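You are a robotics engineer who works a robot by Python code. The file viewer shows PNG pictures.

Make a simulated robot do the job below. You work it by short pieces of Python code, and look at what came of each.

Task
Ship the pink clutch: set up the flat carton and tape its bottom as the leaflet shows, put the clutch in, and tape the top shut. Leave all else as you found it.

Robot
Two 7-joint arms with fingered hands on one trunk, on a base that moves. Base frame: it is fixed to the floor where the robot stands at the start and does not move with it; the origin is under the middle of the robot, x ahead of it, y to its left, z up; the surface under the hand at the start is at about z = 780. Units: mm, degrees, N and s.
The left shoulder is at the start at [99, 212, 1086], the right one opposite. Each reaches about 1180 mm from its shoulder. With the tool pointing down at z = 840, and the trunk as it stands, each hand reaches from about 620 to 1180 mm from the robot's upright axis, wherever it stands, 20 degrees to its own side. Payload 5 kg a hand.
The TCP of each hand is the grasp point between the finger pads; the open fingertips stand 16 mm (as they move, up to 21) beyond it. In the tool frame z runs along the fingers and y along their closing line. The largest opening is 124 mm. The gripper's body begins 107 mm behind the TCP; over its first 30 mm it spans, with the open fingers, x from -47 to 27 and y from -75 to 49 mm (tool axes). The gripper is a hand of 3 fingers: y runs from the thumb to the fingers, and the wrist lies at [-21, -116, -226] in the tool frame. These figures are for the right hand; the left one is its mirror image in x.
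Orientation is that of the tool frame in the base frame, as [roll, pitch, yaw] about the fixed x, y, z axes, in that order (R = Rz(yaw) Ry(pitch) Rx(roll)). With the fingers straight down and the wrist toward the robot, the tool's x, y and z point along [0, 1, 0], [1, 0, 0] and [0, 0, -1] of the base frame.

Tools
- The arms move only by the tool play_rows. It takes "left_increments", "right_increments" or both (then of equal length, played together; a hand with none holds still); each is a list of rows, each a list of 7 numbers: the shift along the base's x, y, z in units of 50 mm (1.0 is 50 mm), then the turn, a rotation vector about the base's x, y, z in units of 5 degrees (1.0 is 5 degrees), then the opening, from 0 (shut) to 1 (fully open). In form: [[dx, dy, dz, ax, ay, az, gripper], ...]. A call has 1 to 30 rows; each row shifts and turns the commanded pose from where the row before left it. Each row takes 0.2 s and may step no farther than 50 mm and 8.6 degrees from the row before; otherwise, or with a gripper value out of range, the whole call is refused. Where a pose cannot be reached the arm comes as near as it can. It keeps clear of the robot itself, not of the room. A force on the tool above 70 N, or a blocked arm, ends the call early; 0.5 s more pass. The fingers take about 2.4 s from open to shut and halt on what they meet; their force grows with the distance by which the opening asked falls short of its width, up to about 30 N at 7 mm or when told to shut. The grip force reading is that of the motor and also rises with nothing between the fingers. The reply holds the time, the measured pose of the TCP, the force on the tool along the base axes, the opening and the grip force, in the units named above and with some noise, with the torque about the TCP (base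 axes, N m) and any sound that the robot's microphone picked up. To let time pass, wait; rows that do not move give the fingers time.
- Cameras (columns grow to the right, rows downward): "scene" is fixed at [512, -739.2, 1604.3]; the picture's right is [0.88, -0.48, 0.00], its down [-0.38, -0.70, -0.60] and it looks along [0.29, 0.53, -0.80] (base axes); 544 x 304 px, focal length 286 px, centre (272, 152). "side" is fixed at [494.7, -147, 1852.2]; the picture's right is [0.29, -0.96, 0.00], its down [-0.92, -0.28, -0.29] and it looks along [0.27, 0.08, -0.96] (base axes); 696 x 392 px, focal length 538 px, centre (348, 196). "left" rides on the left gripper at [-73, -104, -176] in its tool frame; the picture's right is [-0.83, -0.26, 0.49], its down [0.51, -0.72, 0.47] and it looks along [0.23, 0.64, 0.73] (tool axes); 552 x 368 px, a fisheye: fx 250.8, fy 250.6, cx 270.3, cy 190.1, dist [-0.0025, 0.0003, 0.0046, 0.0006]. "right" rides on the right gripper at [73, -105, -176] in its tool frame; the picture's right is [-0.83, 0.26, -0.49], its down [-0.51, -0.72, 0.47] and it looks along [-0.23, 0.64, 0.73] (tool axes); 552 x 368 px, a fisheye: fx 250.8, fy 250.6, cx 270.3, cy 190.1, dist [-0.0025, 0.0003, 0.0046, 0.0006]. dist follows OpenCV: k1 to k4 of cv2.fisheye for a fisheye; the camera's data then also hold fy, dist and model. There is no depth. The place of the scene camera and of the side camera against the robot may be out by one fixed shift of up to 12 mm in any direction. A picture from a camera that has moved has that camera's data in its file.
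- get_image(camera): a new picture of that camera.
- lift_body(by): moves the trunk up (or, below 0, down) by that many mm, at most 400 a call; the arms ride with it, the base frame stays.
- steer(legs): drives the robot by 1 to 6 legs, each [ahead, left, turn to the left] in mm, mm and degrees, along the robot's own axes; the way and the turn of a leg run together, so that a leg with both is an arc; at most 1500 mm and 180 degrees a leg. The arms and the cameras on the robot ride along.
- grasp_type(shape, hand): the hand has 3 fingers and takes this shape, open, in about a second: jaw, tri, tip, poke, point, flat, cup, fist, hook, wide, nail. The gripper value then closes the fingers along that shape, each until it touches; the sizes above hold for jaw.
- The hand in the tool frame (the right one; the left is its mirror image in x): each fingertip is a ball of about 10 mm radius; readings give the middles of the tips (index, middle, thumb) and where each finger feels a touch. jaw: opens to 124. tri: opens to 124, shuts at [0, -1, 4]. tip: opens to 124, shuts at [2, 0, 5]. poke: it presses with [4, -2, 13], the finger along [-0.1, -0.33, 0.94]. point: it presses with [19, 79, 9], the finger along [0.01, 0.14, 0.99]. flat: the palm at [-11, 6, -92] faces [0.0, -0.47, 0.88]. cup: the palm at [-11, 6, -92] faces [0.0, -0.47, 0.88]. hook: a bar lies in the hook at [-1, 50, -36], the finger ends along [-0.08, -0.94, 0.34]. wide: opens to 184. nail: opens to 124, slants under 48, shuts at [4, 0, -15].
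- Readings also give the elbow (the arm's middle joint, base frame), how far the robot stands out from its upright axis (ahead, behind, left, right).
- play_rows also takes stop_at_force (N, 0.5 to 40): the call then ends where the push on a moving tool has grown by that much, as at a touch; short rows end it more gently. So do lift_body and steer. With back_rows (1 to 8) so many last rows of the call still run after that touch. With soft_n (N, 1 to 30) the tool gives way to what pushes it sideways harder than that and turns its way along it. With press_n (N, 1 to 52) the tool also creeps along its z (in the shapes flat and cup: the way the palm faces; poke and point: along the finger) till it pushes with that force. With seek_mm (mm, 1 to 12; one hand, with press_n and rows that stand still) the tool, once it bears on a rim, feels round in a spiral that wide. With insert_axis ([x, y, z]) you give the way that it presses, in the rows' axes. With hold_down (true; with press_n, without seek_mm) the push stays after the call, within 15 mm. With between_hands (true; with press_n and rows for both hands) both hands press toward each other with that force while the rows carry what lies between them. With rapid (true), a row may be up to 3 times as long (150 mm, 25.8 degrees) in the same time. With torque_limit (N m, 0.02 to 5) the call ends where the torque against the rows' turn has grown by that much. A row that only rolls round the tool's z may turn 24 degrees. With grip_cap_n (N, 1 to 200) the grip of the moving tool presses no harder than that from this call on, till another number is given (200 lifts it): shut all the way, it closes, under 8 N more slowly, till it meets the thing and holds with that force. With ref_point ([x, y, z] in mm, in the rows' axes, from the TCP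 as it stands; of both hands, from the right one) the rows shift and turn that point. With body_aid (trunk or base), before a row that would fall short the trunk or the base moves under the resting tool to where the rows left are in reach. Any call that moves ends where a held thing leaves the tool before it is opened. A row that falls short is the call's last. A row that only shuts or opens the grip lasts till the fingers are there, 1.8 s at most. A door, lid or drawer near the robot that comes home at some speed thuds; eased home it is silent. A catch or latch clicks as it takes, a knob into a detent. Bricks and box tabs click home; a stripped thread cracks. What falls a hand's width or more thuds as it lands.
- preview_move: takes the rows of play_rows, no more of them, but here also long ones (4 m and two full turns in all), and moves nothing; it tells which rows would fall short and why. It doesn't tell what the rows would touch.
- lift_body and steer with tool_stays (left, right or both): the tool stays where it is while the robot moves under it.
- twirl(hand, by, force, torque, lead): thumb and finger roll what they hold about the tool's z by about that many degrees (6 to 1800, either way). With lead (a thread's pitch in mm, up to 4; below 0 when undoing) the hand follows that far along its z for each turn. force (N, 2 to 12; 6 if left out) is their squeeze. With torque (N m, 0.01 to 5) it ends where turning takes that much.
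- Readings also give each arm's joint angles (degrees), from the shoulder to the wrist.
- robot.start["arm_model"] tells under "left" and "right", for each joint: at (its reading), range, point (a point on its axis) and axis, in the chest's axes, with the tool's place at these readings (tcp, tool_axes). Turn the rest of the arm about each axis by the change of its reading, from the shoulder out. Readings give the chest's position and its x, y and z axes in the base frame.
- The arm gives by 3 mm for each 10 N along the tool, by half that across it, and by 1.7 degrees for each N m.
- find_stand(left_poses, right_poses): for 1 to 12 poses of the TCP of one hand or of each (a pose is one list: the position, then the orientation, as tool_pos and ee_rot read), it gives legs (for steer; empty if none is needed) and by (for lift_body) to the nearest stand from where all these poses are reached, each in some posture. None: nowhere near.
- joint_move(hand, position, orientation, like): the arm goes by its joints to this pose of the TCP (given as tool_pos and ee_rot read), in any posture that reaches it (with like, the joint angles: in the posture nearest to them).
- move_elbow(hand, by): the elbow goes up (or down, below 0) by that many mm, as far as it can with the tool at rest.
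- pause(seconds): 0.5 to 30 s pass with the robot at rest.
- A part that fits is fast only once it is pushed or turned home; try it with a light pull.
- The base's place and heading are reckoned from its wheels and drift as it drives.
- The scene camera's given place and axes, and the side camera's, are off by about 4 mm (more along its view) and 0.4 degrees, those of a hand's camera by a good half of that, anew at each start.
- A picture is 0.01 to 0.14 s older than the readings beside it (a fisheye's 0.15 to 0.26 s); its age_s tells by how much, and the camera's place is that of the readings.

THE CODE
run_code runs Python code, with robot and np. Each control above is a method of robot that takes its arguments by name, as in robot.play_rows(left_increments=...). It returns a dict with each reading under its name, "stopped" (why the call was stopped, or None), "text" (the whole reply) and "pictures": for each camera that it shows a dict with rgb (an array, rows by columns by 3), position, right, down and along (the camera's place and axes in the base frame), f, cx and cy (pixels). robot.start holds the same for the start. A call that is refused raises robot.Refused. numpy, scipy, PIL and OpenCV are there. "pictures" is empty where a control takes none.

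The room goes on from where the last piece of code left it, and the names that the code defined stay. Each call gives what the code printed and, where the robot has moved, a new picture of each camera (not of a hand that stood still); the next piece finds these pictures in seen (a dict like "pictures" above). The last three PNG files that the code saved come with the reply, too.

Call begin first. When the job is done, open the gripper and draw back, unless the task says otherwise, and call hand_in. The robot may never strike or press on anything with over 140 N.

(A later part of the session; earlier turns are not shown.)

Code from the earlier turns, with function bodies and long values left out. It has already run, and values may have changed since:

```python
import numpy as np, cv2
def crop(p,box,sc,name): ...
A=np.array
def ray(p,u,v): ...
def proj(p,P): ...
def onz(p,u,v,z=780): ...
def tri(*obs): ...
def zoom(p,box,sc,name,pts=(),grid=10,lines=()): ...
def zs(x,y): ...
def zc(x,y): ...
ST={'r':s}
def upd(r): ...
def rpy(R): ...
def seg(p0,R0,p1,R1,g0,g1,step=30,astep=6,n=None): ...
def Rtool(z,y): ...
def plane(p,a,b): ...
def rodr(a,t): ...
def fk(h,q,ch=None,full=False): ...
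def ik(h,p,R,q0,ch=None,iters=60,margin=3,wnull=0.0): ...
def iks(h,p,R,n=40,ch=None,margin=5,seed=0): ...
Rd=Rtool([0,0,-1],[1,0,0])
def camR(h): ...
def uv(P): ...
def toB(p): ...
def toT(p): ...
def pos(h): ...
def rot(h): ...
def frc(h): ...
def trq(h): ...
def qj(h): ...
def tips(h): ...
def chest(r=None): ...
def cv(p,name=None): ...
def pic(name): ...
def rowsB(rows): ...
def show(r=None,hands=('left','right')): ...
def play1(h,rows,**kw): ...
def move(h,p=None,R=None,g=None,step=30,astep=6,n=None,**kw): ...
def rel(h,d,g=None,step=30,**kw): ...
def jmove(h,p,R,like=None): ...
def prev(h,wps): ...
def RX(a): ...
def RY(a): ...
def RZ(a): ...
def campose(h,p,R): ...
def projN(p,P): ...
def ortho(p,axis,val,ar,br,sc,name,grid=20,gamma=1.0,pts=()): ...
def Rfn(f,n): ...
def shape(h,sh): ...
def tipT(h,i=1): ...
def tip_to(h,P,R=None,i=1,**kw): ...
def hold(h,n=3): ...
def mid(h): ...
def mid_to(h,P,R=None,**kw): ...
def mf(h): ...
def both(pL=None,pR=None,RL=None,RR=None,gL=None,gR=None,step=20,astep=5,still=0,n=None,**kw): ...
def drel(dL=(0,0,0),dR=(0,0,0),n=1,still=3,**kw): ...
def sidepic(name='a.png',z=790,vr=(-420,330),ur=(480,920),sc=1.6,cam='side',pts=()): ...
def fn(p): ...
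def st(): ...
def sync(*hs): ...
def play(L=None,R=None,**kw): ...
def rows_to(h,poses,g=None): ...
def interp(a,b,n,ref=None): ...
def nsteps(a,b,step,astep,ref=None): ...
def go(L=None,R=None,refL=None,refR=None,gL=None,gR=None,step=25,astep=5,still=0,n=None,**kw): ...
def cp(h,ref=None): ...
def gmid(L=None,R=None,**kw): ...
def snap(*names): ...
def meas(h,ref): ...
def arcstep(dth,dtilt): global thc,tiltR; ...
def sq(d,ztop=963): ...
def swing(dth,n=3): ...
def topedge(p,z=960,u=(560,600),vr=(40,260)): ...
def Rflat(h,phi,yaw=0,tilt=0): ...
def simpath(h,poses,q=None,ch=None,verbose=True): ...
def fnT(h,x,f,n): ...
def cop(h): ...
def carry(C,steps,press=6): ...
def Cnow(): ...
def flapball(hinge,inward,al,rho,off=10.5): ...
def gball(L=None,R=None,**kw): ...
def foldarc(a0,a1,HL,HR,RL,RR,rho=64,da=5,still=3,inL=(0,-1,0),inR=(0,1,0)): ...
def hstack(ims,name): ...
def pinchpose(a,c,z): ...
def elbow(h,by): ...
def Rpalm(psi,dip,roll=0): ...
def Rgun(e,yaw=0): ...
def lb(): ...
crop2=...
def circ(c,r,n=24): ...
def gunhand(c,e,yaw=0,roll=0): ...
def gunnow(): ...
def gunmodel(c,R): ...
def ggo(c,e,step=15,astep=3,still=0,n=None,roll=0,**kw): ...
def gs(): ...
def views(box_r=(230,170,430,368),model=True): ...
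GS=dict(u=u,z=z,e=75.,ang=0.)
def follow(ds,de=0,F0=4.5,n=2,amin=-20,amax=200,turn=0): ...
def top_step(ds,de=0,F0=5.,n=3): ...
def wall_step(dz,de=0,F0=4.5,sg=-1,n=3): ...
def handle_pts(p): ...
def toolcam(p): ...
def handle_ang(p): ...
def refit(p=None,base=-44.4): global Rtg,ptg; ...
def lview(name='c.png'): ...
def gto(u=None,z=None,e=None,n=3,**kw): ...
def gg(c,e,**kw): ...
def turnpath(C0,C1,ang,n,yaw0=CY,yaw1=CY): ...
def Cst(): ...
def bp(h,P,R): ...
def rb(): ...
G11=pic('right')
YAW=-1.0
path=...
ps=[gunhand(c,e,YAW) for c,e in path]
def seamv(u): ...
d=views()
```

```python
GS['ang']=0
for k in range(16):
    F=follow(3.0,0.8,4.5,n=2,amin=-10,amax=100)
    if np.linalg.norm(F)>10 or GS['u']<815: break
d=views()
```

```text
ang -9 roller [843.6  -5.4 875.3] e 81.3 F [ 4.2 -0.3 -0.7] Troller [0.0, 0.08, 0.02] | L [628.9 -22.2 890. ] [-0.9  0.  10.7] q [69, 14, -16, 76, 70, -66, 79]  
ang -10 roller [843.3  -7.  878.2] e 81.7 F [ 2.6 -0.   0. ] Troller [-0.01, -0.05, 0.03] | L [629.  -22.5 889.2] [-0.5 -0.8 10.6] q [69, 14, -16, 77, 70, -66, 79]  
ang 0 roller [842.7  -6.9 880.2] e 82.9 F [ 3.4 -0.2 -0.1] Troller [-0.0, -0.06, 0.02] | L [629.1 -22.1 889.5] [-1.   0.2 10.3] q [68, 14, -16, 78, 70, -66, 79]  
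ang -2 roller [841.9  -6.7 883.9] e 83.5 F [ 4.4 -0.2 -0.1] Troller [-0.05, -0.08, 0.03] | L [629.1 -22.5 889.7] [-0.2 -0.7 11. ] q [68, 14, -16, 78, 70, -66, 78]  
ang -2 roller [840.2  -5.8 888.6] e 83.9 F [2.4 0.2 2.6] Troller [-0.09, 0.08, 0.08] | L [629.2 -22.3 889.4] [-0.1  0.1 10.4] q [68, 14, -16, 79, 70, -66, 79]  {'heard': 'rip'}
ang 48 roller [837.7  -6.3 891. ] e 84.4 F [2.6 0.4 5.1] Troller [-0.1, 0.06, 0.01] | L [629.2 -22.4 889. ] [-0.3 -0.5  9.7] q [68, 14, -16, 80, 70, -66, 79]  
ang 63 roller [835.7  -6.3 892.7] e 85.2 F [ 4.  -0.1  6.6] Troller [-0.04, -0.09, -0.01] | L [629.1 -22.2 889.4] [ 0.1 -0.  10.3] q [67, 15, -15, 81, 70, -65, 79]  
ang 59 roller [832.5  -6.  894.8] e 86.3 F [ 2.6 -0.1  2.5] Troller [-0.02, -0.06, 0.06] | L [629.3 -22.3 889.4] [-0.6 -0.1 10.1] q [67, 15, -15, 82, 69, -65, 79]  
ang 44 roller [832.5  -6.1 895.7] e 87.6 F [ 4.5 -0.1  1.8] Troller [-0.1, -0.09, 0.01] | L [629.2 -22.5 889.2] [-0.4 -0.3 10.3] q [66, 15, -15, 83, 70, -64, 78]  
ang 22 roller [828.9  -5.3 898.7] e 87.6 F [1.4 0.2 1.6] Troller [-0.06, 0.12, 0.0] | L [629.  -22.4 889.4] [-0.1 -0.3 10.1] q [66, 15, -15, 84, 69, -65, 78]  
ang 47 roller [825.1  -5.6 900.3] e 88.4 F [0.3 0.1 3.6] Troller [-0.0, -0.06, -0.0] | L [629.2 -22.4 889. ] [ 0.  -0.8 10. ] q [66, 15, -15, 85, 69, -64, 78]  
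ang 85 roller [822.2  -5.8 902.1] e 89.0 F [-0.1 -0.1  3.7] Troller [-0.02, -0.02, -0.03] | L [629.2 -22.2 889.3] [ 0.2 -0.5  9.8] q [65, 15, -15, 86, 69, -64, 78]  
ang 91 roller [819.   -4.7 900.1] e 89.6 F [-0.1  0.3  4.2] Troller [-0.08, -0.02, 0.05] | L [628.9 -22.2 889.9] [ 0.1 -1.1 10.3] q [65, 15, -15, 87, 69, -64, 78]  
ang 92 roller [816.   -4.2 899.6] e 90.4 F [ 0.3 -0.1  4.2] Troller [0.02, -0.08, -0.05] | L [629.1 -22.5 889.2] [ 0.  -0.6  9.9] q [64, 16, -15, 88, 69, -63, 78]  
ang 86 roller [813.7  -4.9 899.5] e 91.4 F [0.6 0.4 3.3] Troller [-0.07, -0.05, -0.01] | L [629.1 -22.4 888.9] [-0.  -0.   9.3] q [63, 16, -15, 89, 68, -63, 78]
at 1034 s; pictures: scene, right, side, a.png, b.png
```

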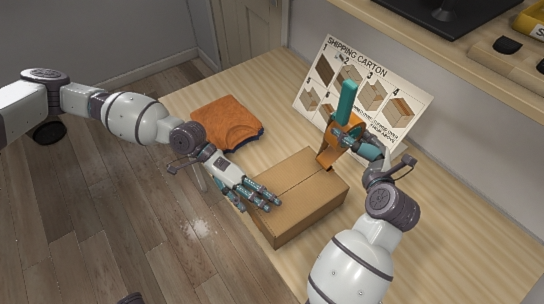

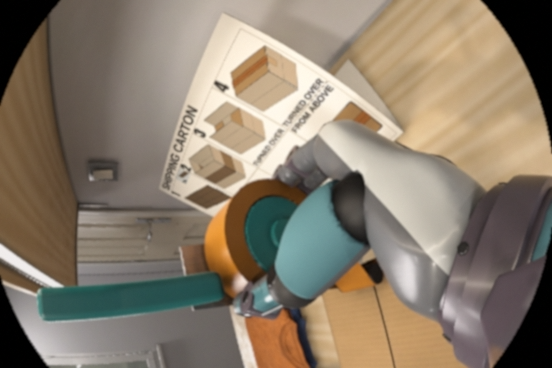

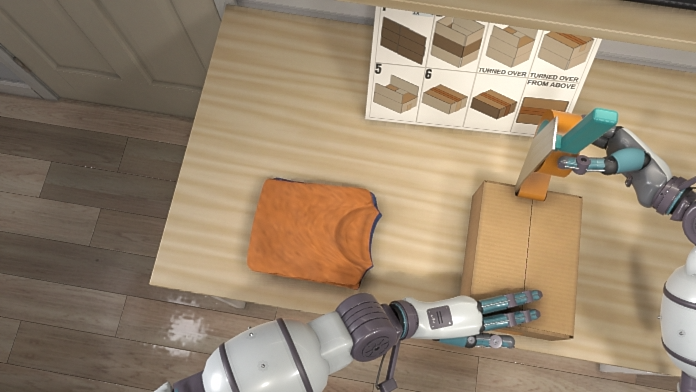

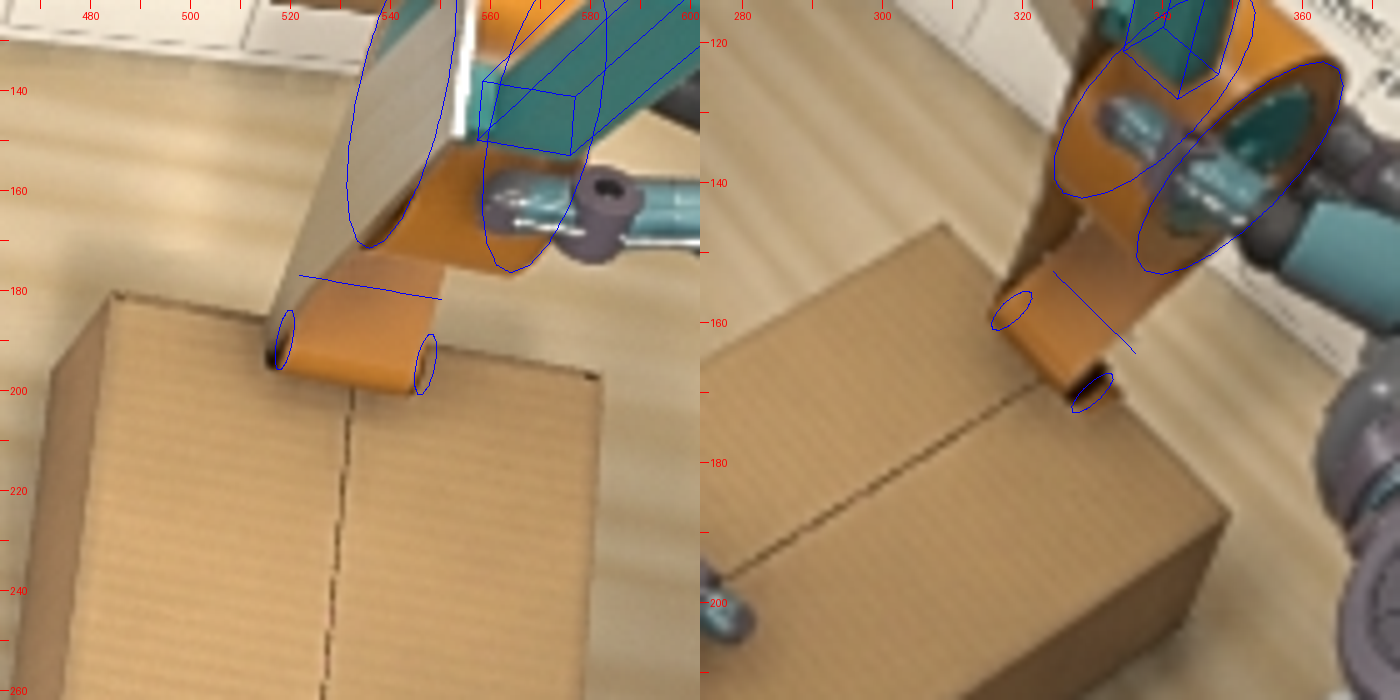

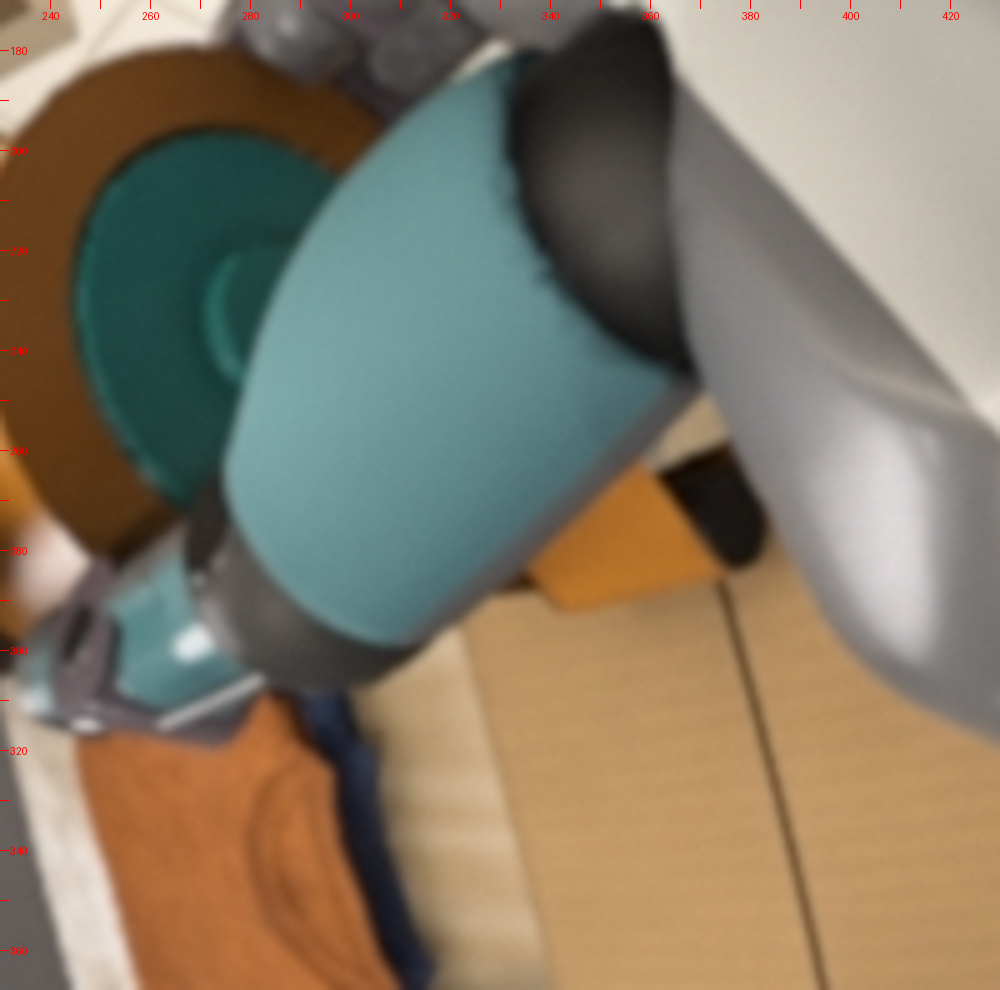

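```python
def seamv(u): return -9.3+(u-828)*np.tan(np.radians(YAW))+0.5
top_step(3,0.3,5.5,n=2)
for k in range(12):
    F=top_step(10,1.3,5.5,n=3)
    if np.linalg.norm(F)>11 or GS['u']<692: break
d=views()
hstack([ortho(d['side'],'z',886,(-130,110),(540,860),2.8,None),ortho(d['scene'],'z',886,(-130,110),(540,860),2.8,None)],'c.png')
```

```text
roller [810.7  -6.9 899.2] e 91.9 F [-0.   0.2  3.4] Troller [-0.02, -0.06, 0.01] | L [629.3 -22.2 888.9] [-0.5  0.8  9.4] q [63, 16, -14, 90, 68, -63, 77]  
roller [802.3  -5.5 898.6] e 93.3 F [0.3 0.1 5.1] Troller [-0.05, -0.11, 0.02] | L [628.7 -21.7 889.8] [-0.4  0.7  9.9] q [61, 16, -14, 92, 68, -62, 77]  {'heard': 'rip'}
roller [792.2  -5.2 897.5] e 94.5 F [0.2 0.  4.3] Troller [-0.02, -0.0, -0.02] | L [629.  -21.8 889.2] [ 0.1 -0.2  9.9] q [60, 16, -14, 94, 68, -61, 77]  
roller [781.8  -6.  897.9] e 95.7 F [0.6 0.  7.2] Troller [0.01, -0.0, -0.02] | L [629.2 -22.  889.3] [0.1 0.2 9.8] q [58, 17, -14, 96, 68, -61, 77]  {'heard': 'rip'}
roller [771.9  -6.2 897.7] e 97.3 F [ 1.  -0.   7.3] Troller [0.02, 0.06, -0.02] | L [628.9 -21.9 889.3] [0.1 0.5 9.5] q [57, 17, -14, 99, 68, -60, 76]  
roller [760.8  -5.9 898.9] e 98.5 F [ 0.9 -0.2  8.7] Troller [-0.03, -0.1, -0.01] | L [628.9 -21.8 889.1] [-0.3  0.7  9. ] q [55, 18, -13, 101, 67, -60, 76]  
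roller [750.8  -5.6 900.2] e 100.1 F [ 0.7 -0.5  4.6] Troller [0.03, -0.02, -0.03] | L [629.1 -22.1 889.3] [ 0.1 -0.1  9.5] q [54, 18, -13, 103, 67, -59, 76]  {'heard': 'rip'}
roller [740.   -6.  899.3] e 101.1 F [ 0.4 -0.2  4.6] Troller [0.03, -0.11, 0.01] | L [629.2 -22.1 889.3] [-0.  -0.2  9.3] q [52, 18, -13, 105, 66, -58, 76]  
roller [730.9  -6.  898.9] e 102.1 F [0.2 0.1 3.3] Troller [-0.03, -0.05, -0.04] | L [629.2 -21.7 889.3] [-0.6  1.2  9.7] q [51, 18, -12, 107, 66, -58, 75]  {'heard': 'rip'}
roller [720.9  -5.5 897.8] e 103.5 F [0.5 0.1 4.8] Troller [-0.08, -0.02, -0.0] | L [629.2 -22.1 889.2] [-0.1 -0.   9.4] q [49, 18, -12, 109, 66, -57, 75]  
roller [711.3  -5.7 898.2] e 105.0 F [ 0.4 -0.1  7. ] Troller [0.04, -0.0, -0.02] | L [629.1 -22.1 889.4] [ 0.4 -0.5  9.8] q [48, 19, -12, 111, 66, -56, 74]  {'heard': 'rip'}
roller [701.   -5.7 899.2] e 106.1 F [0.3 0.1 6.8] Troller [-0.06, -0.1, -0.0] | L [629.3 -21.9 889.3] [ 0.2 -0.2  9.7] q [46, 19, -12, 113, 66, -55, 73]  
roller [691.7  -6.9 897.7] e 107.8 F [0.7 0.1 6.9] Troller [-0.06, -0.05, 0.02] | L [629.1 -22.  889.3] [ 0.2 -0.3  9.5] q [45, 19, -11, 115, 66, -54, 72]  {'heard': 'rip'}
at 1053 s; pictures: scene, right, side, a.png, b.png, c.png
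```

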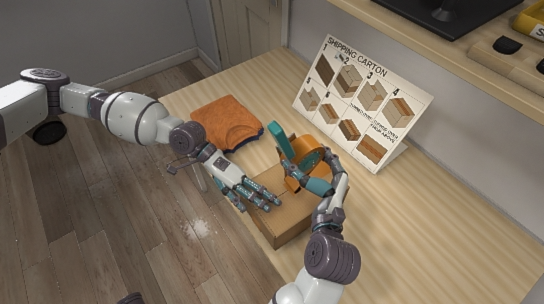

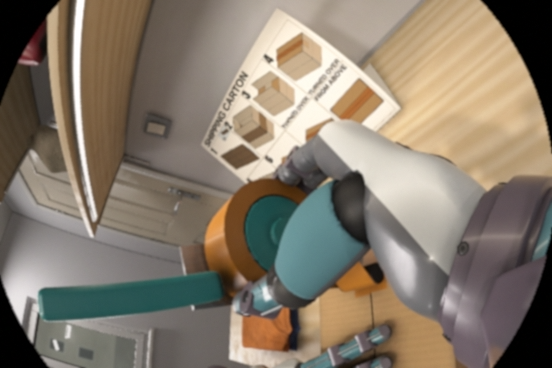

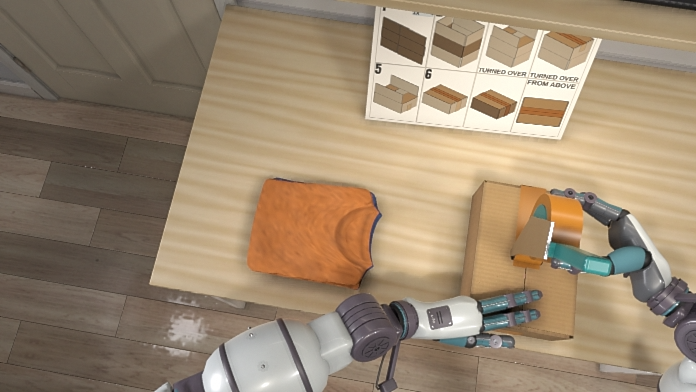

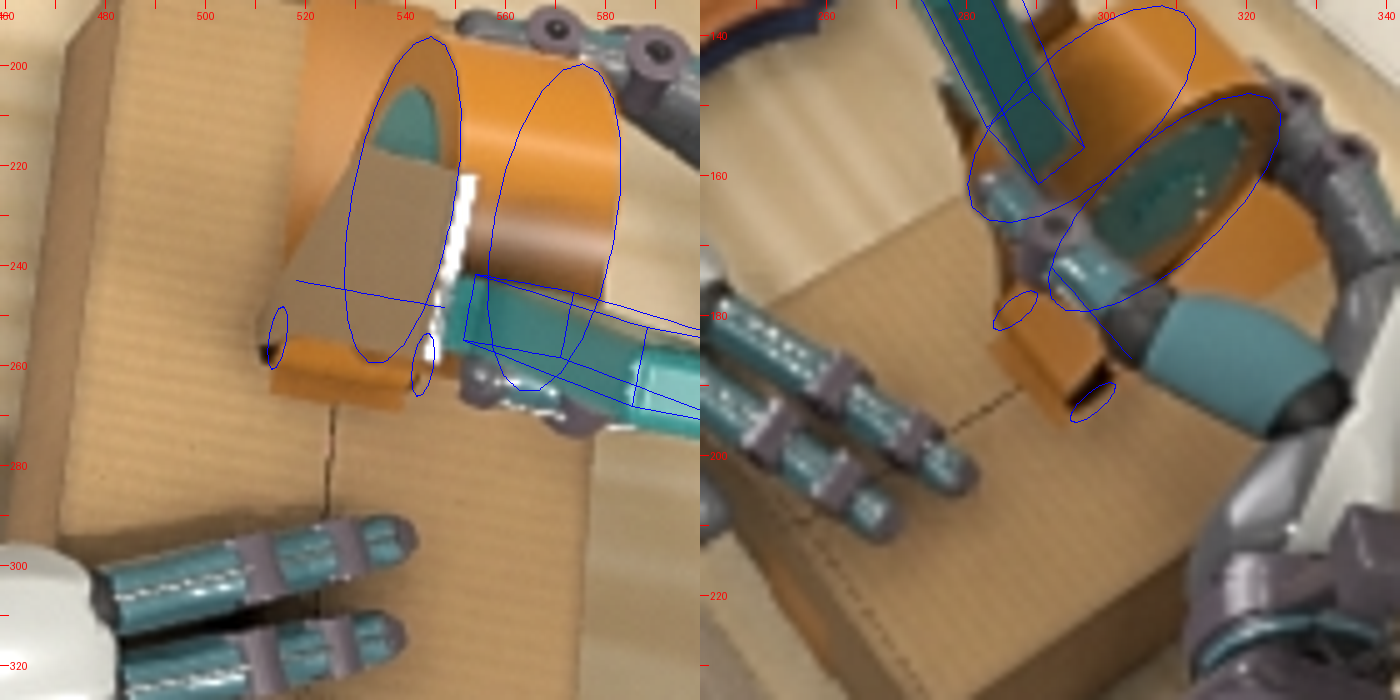

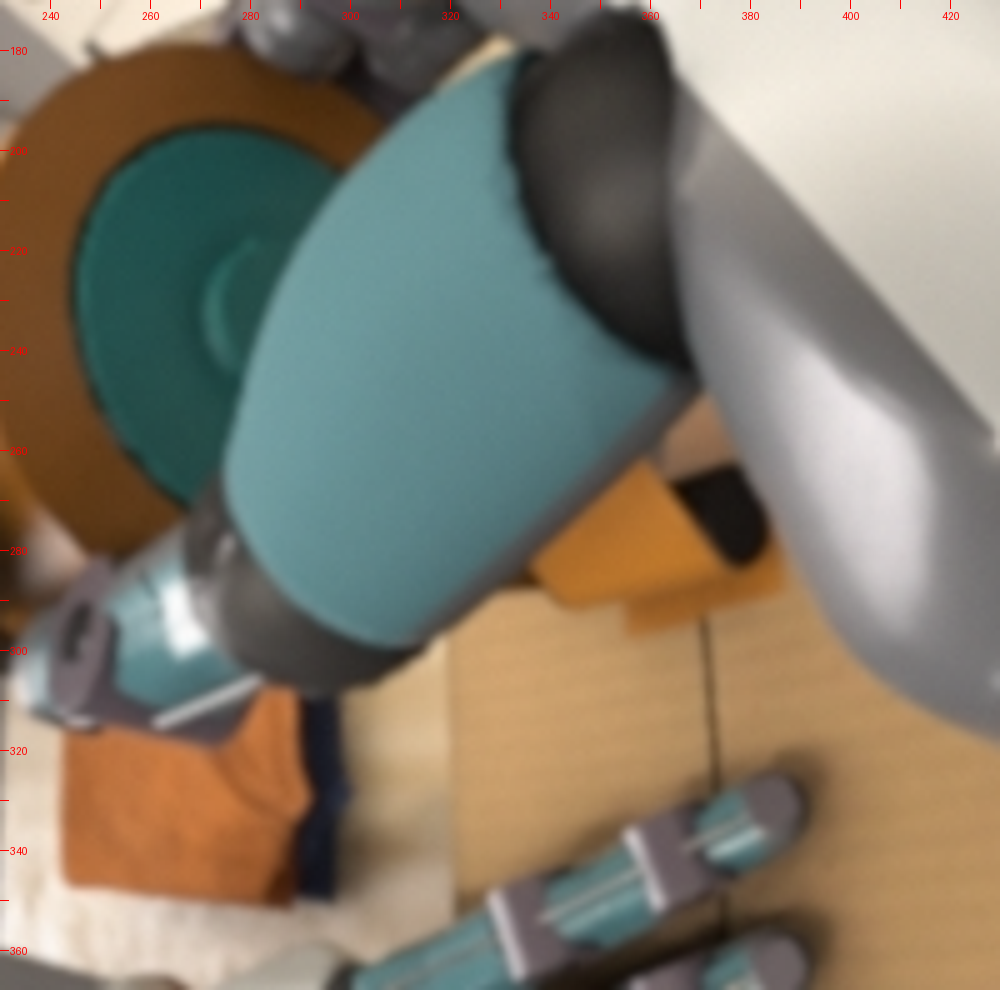

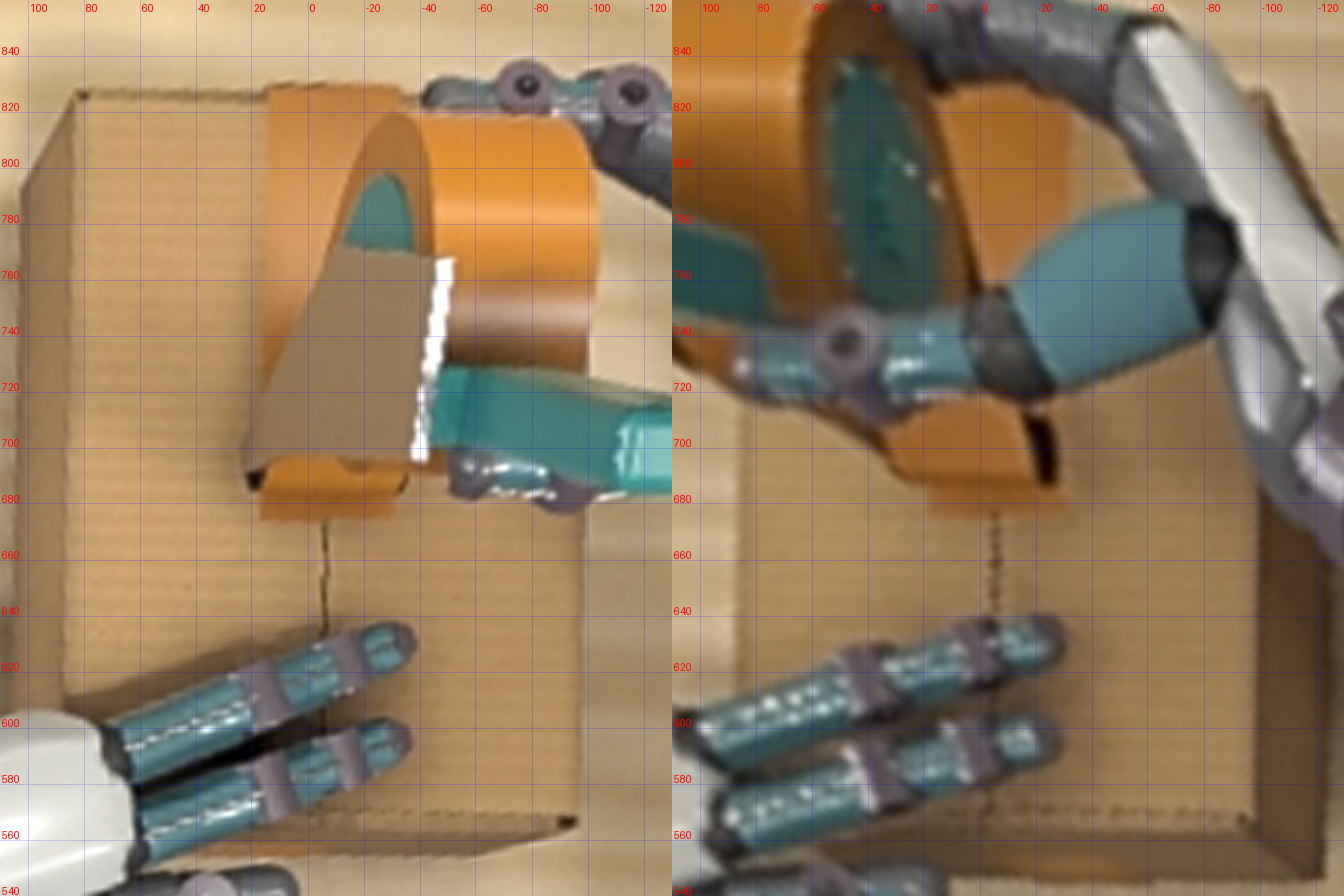

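```python
print(lb())
gball(L=([632,-24,897],None),n=4,still=3); st(); gs()
gball(L=([632,58,905],Rpalm(21,8)),step=12,still=1)
gball(L=([685,58,899],Rpalm(21,10)),step=12,still=3); st()
for k in range(10):
    gball(L=(lb()-[0,0,2.5],None),n=1,still=3); st()
    if mf('left')[2]>9: break
gs(); refit()
d=views()
```

```text
[632. -25. 881.]
L [629.6 -21.  897.1] F[ 0.1 -0.2  0.2] tip[ 14.3 104.7 -82. ] tch - - - | R [836.1 -36.1 968.2] F[0.7 0.4 2.6] tip[-14.8  56.3 -24.8] tch [  9.  38. -39.] [-13.  50. -21.] [ -2. -44.  27.] 
roller [692.1  -5.  898.4] e 107.8 F [0.7 0.4 6.8] Troller [-0.09, -0.08, 0.02] | L [629.6 -21.  897.1] [ 0.1 -0.2  0.2] q [45, 19, -11, 115, 66, -54, 72]  
L [682.5  62.3 898.1] F[ 0.2 -0.   0.2] tip[ 14.3 104.7 -82. ] tch - - - | R [835.9 -35.9 967.3] F[ 0.7 -0.1  2.6] tip[-15.6  56.1 -24. ] tch [ 10.  39. -40.] [-14.  50. -21.] [ -0. -45.  27.] 
L [681.6  61.8 897.2] F[ 0.  -0.2 -0.2] tip[ 14.3 104.7 -82. ] tch - - - | R [835.9 -36.  967.3] F[ 0.7 -0.   2.7] tip[-15.6  56.1 -24. ] tch [  8.  39. -40.] [-14.  50. -21.] [ -1. -44.  27.] 
L [682.2  61.6 893.5] F[-0.3  0.1 -0.4] tip[ 14.3 104.7 -82. ] tch - - - | R [835.8 -36.  967.4] F[-0.1  0.1  3. ] tip[-15.6  56.1 -24. ] tch [  9.  38. -40.] [-14.  50. -21.] [ -1. -44.  27.] 
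L [682.   59.5 892.5] F[0.4 0.5 0.5] tip[ 14.3 104.7 -82. ] tch - - - | R [835.8 -36.  967.4] F[0.3 0.2 2.6] tip[-15.6  56.1 -24. ] tch [  9.  39. -40.] [-14.  50. -20.] [ -2. -44.  27.] 
L [681.9  59.8 889.7] F[0.1 0.1 1.8] tip[ 15.6 105.  -84.4] tch - [ 15. 106. -76.] - | R [835.5 -35.7 967.2] F[ 0.1 -0.2  2.5] tip[-14.5  57.2 -24.9] tch [ 10.  39. -40.] [-13.  50. -20.] [ -0. -44.  27.] 
L [681.   61.4 889.3] F[-0.4 -0.   3.5] tip[ 15.6 105.  -84.4] tch [-16.  92. -74.] [ 15. 106. -75.] - | R [836.1 -36.1 966.6] F[-0.4 -0.   2.5] tip[-14.5  57.2 -24.9] tch [  9.  39. -40.] [-12.  50. -21.] [ -1. -45.  27.] 
L [681.5  60.9 888.7] F[-0.  -0.9  5.4] tip[ 15.6 105.  -84.4] tch [-16.  92. -74.] [ 15. 106. -76.] - | R [836.1 -36.2 966.6] F[-0.4  0.1  2.6] tip[-14.5  57.2 -24.9] tch [  9.  39. -40.] [-14.  50. -21.] [ -1. -44.  27.] 
L [682.   62.7 890. ] F[ 0.6 -0.1  7.9] tip[ 15.6 105.  -84.4] tch [-16.  93. -76.] [ 15. 105. -76.] - | R [836.1 -36.  966.8] F[-0.1  0.2  2.2] tip[-14.5  57.2 -24.9] tch [  9.  39. -40.] [-14.  50. -21.] [ -1. -44.  27.] 
L [682.   61.3 889.6] F[ 0.4 -1.9 10.2] tip[ 15.6 105.  -84.4] tch [-16.  92. -74.] [ 15. 105. -76.] - | R [835.8 -35.9 966.9] F[-0.7 -0.1  1.8] tip[-14.5  57.2 -24.9] tch [ 10.  39. -39.] [-13.  49. -21.] [ -1. -45.  27.] 
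roller [691.3  -5.5 897.8] e 107.5 F [-0.7 -0.1  5.9] Troller [-0.04, -0.13, 0.0] | L [682.   61.3 889.6] [ 0.4 -1.9 10.2] q [45, 19, -11, 115, 66, -55, 73]  
slip -1.4 {'u': np.float64(693.7282256303262), 'z': np.float64(899.4180867828397), 'e': np.float64(108.84086058281787), 'ang': 86.4236204944675} [693.7  -6.5 899.4]
at 1067 s; pictures: scene, left, side, a.png, b.png
```

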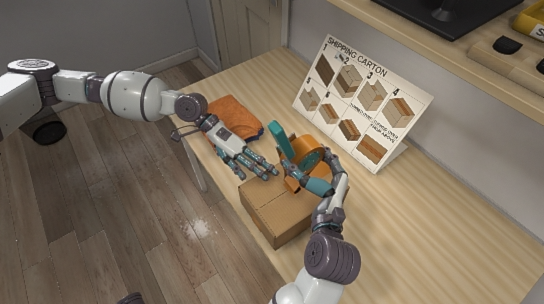

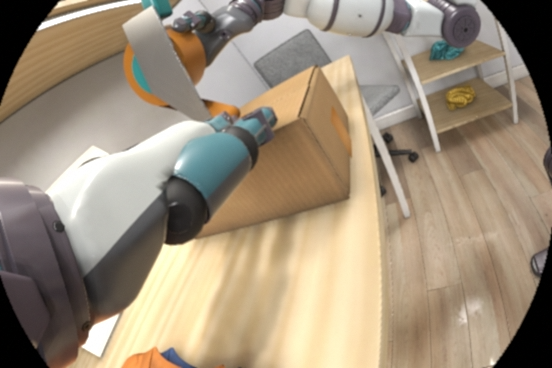

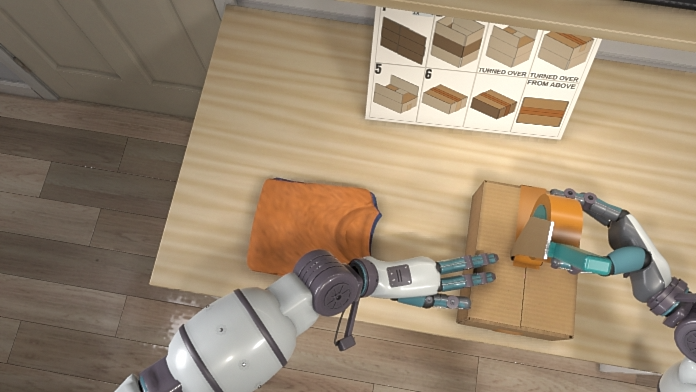

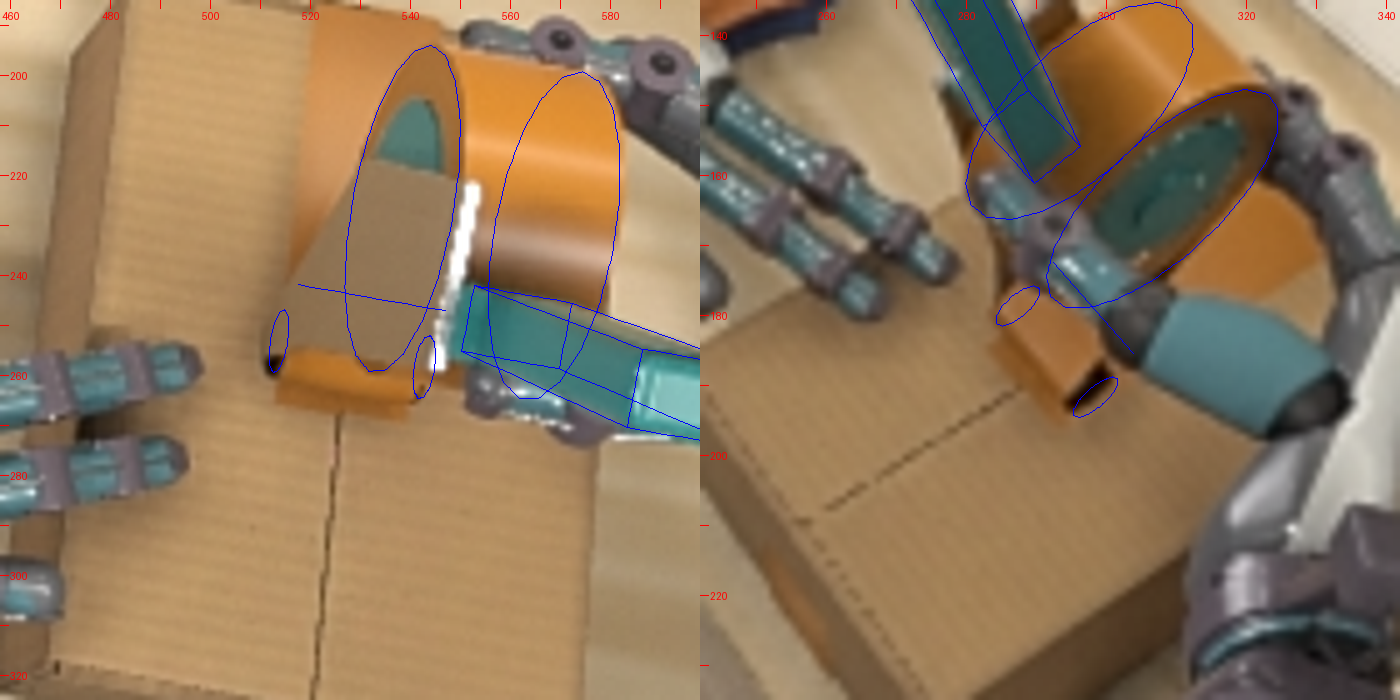

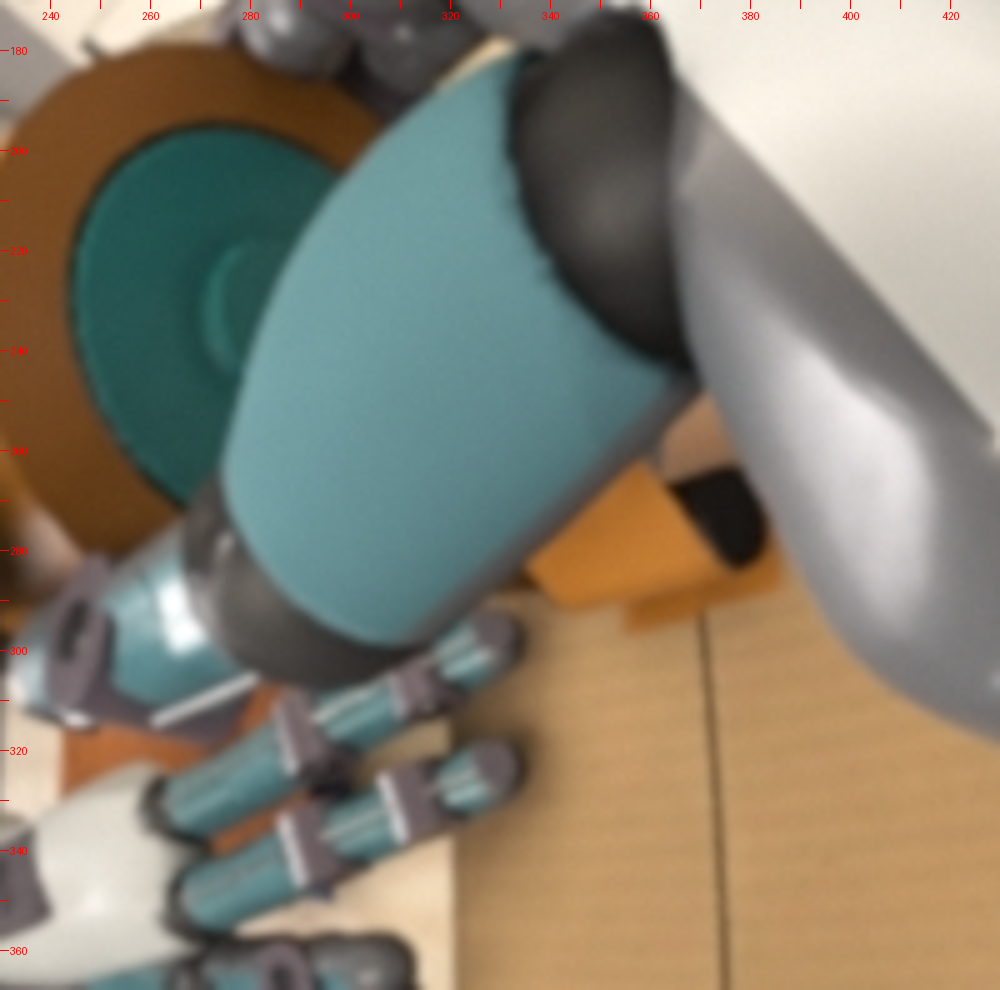

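```python
for k in range(14):
    F=top_step(10,3.7,5.3,n=4)
    if np.linalg.norm(F)>11 or GS['u']<577: break
d=views()
```

```text
roller [683.   -5.7 898. ] e 112.7 F [0.4 0.4 3.5] Troller [-0.08, -0.06, 0.01] | L [681.9  61.5 890.6] [ 0.1 -0.9 11.4] q [43, 20, -11, 117, 66, -52, 69]  
roller [673.8  -5.8 897.8] e 116.6 F [-0.2  0.1  2. ] Troller [-0.05, -0.0, -0.0] | L [681.1  59.4 890.5] [ 1.  -2.9 12.1] q [40, 20, -10, 119, 67, -50, 65]  
roller [663.6  -5.2 898.3] e 120.5 F [0.5 0.  7.7] Troller [-0.06, -0.07, 0.0] | L [680.8  60.4 889. ] [ 1.1 -2.4 12.3] q [38, 20, -10, 121, 68, -47, 61]  {'heard': 'rip'}
roller [654.6  -5.4 898.6] e 124.2 F [ 0.8 -0.   5.3] Troller [-0.06, -0.03, 0.02] | L [680.5  60.4 888.8] [ 0.2 -1.2 11.6] q [35, 21, -10, 123, 69, -44, 57]  
roller [644.   -6.  897.8] e 127.8 F [0.5 0.3 5. ] Troller [-0.12, -0.05, 0.02] | L [680.8  60.  888.7] [ 1.4 -2.5 11.8] q [33, 21, -10, 125, 71, -42, 52]  {'heard': 'rip'}
roller [634.7  -3.8 897.8] e 131.7 F [ 0.4 -0.2  3.6] Troller [-0.02, -0.09, 0.04] | L [680.6  60.9 889.4] [ 0.5 -0.4 12. ] q [30, 22, -10, 126, 74, -39, 46]  
roller [623.7  -5.4 897.4] e 135.3 F [0.3 0.2 4.5] Troller [-0.12, -0.05, 0.01] | L [680.8  60.8 889.5] [ 0.4 -1.2 11.8] q [28, 22, -10, 128, 77, -36, 40]  {'heard': 'rip'}
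roller [614.6  -4.7 897.6] e 138.7 F [ 0.  -0.1  3.9] Troller [-0.09, -0.08, 0.01] | L [680.6  60.5 888.9] [ 0.4 -1.9 11.8] q [26, 22, -10, 129, 80, -34, 34]  
roller [604.4  -5.3 896.7] e 142.8 F [ 0.7 -0.   5.5] Troller [-0.1, -0.03, 0.01] | L [680.7  60.7 889.2] [ 0.3 -0.9 11.8] q [23, 23, -10, 129, 86, -32, 24]  {'heard': 'rip'}
roller [593.7  -3.9 898. ] e 146.0 F [ 0.1 -0.3  2.9] Troller [-0.04, -0.06, -0.01] | L [681.2  60.3 889.2] [ 0.8 -1.7 12.1] q [20, 21, -9, 130, 90, -33, 16]  
roller [583.7  -5.  897. ] e 150.0 F [0.3 0.1 5.3] Troller [-0.07, -0.02, 0.01] | L [682.4  61.3 887.8] [ 0.4 -1.  12.1] q [18, 20, -8, 131, 96, -33, 6]  {'heard': 'rip'}
roller [573.9  -4.7 896. ] e 154.0 F [0.5 0.2 5.3] Troller [-0.07, -0.08, 0.01] | L [682.2  61.1 888.3] [ 0.3 -1.1 11.2] q [15, 18, -7, 131, 101, -36, -3]
at 1088 s; pictures: scene, right, left, side, a.png, b.png
```

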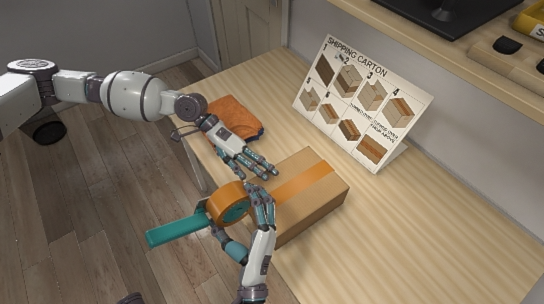

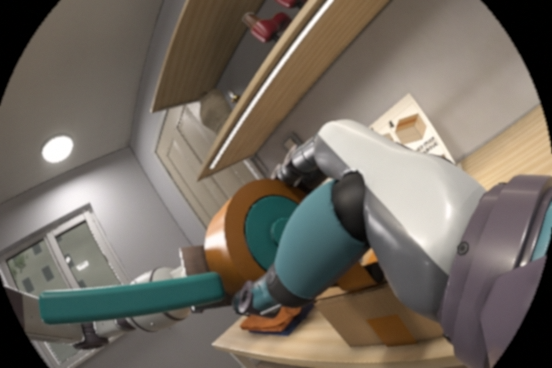

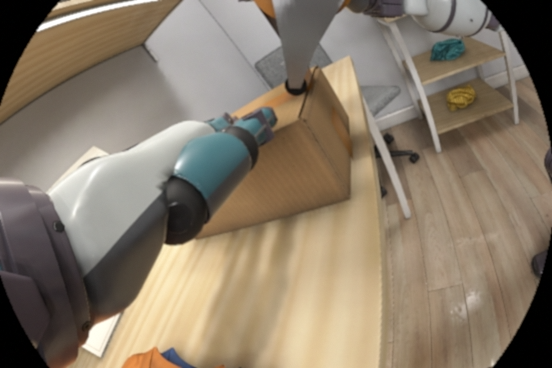

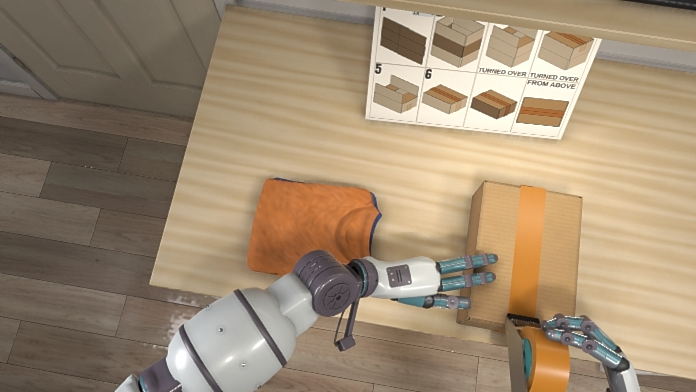

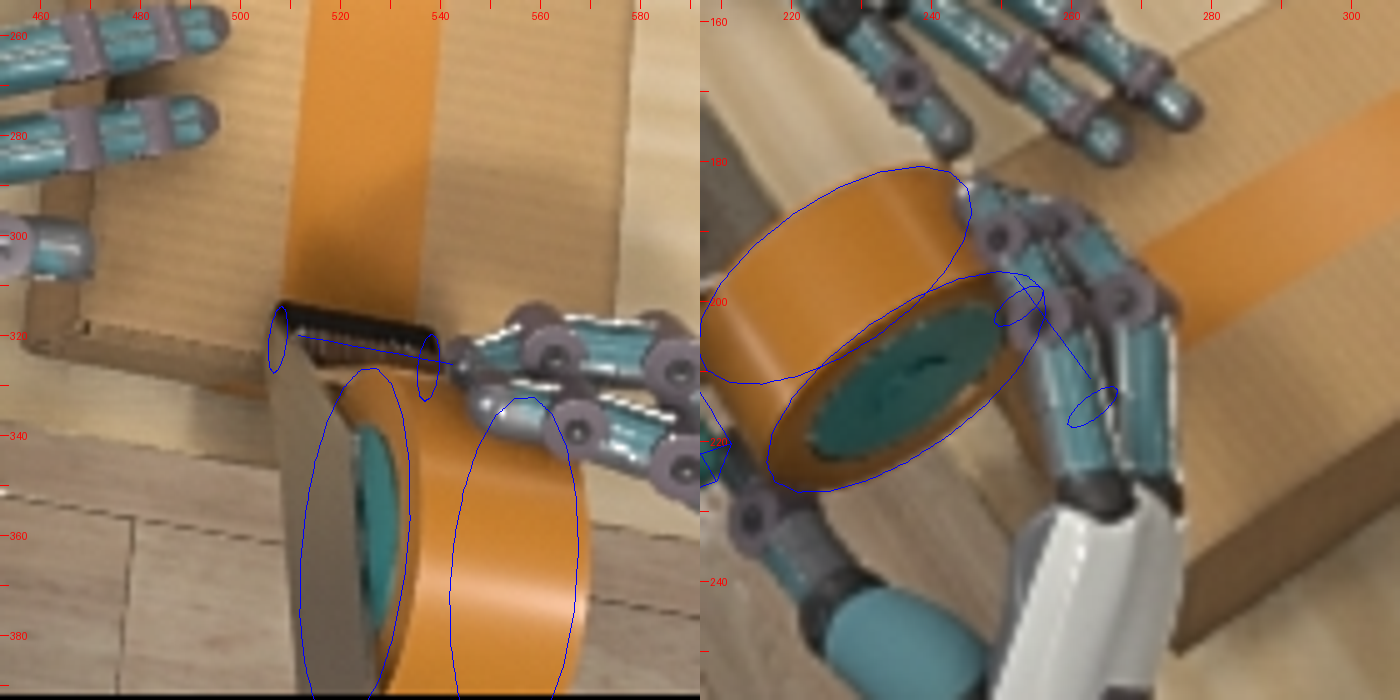

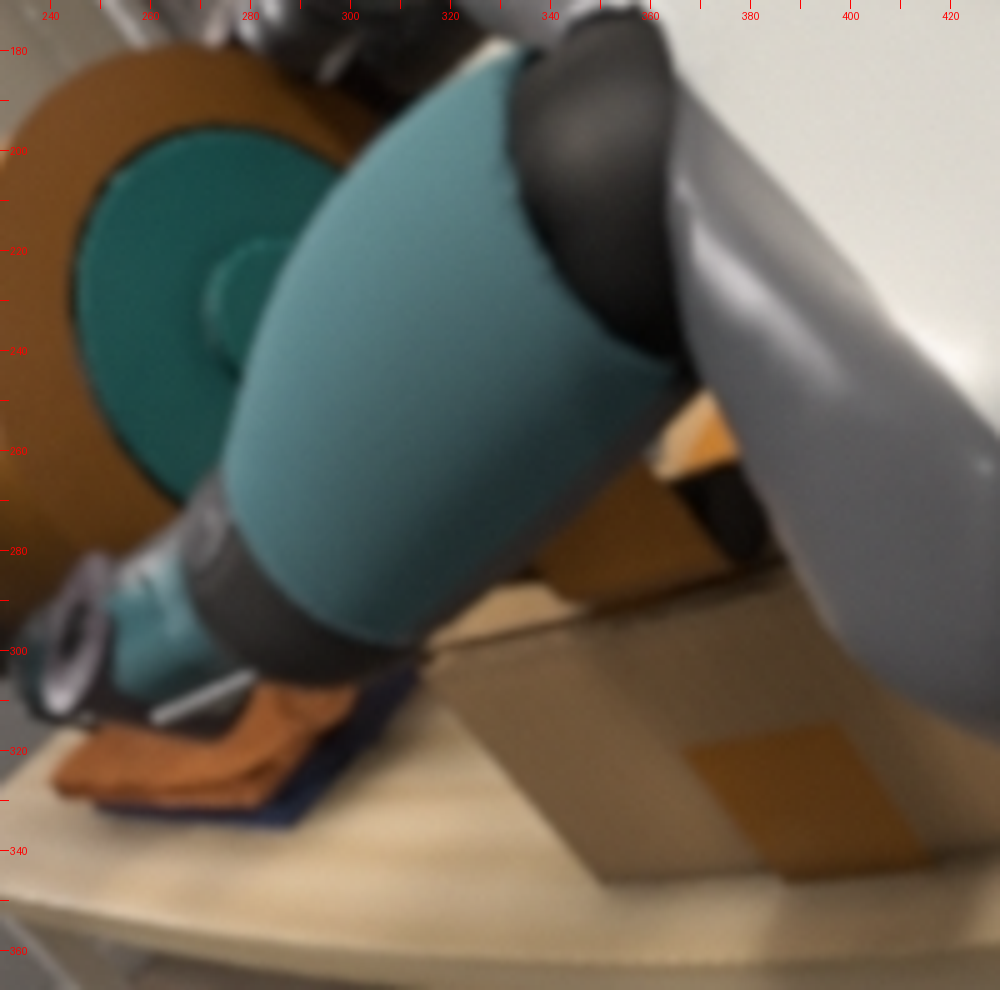

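```python
GS['ang']=90
for k in range(18):
    F=follow(2.8,0.1,4.5,n=2,amin=85,amax=185)
    if np.linalg.norm(F)>11 or GS['z']<878: break
d=views()
```

```text
ang 85 roller [571.7  -3.9 896.9] e 153.9 F [ 0.2 -0.2  4.4] Troller [-0.07, -0.09, 0.02] | L [681.8  61.2 889.5] [ 0.2 -0.7 12.6] q [15, 18, -7, 131, 100, -35, -3]  
ang 88 roller [567.7  -3.4 896.7] e 153.7 F [ 0.1 -0.2  3.3] Troller [0.0, 0.0, -0.02] | L [682.   60.8 888.7] [ 0.3 -0.6 11.2] q [15, 18, -7, 132, 100, -35, -2]  
ang 88 roller [564.1  -3.4 896.3] e 153.5 F [-1.5 -0.   3.8] Troller [-0.04, -0.03, 0.03] | L [682.4  60.9 888.6] [ 0.6 -0.6 11.4] q [14, 18, -7, 132, 100, -35, -2]  
ang 112 roller [562.6  -4.  893.8] e 153.4 F [-1.5 -0.1  1.8] Troller [0.02, 0.03, 0.01] | L [682.1  60.7 888.9] [ 0.3 -0.7 11.8] q [14, 18, -7, 132, 100, -35, -3]  
ang 130 roller [559.5  -4.3 891.2] e 153.5 F [-2.5  0.5  3.7] Troller [-0.09, -0.0, -0.07] | L [682.4  61.4 890.8] [ 0.4 -1.1 12.6] q [13, 18, -7, 132, 101, -36, -4]  
ang 124 roller [559.1  -3.8 891.2] e 153.8 F [-2.7  0.7  4.6] Troller [-0.11, -0.04, -0.07] | L [681.4  62.8 889.8] [-0.  -0.3 10.4] q [13, 18, -6, 132, 101, -36, -4]  
ang 121 roller [555.2  -3.5 888.5] e 154.3 F [-2.9  0.7  5.2] Troller [-0.1, -0.12, -0.02] | L [681.5  62.7 890.4] [ 0.7 -0.6 11.6] q [13, 18, -6, 132, 102, -36, -6]  
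ang 119 roller [553.9  -3.5 887.8] e 154.0 F [-0.9  0.   0.9] Troller [-0.03, 0.01, 0.03] | L [682.8  62.  890.6] [ 0.1 -1.1 11.7] q [12, 18, -6, 132, 102, -36, -6]  
ang 134 roller [553.1  -3.9 882.7] e 154.0 F [-0.7  0.2  0.3] Troller [-0.1, -0.05, -0.03] | L [682.8  61.4 889.9] [ 0.5 -0.6 11.7] q [12, 17, -6, 132, 102, -36, -6]  
ang 149 roller [553.2  -4.4 878.9] e 153.9 F [-0.6  0.2 -0. ] Troller [-0.05, 0.04, -0.02] | L [682.7  61.7 890.2] [-0.3 -0.2 11.6] q [12, 17, -6, 132, 103, -37, -7]  
ang 164 roller [551.4  -4.4 876.4] e 153.8 F [-2.1 -0.3  0. ] Troller [-0.02, -0.05, 0.01] | L [682.5  61.8 890. ] [ 0.4 -1.  11.6] q [11, 17, -6, 131, 104, -37, -8]  
ang 179 roller [552.3  -3.3 873.4] e 153.6 F [-3.3  0.2  0.1] Troller [-0.04, 0.04, -0.03] | L [682.4  62.  889.9] [ 0.3 -0.5 11.6] q [11, 17, -6, 131, 104, -37, -8]
at 1104 s; pictures: scene, right, side, a.png, b.png
```

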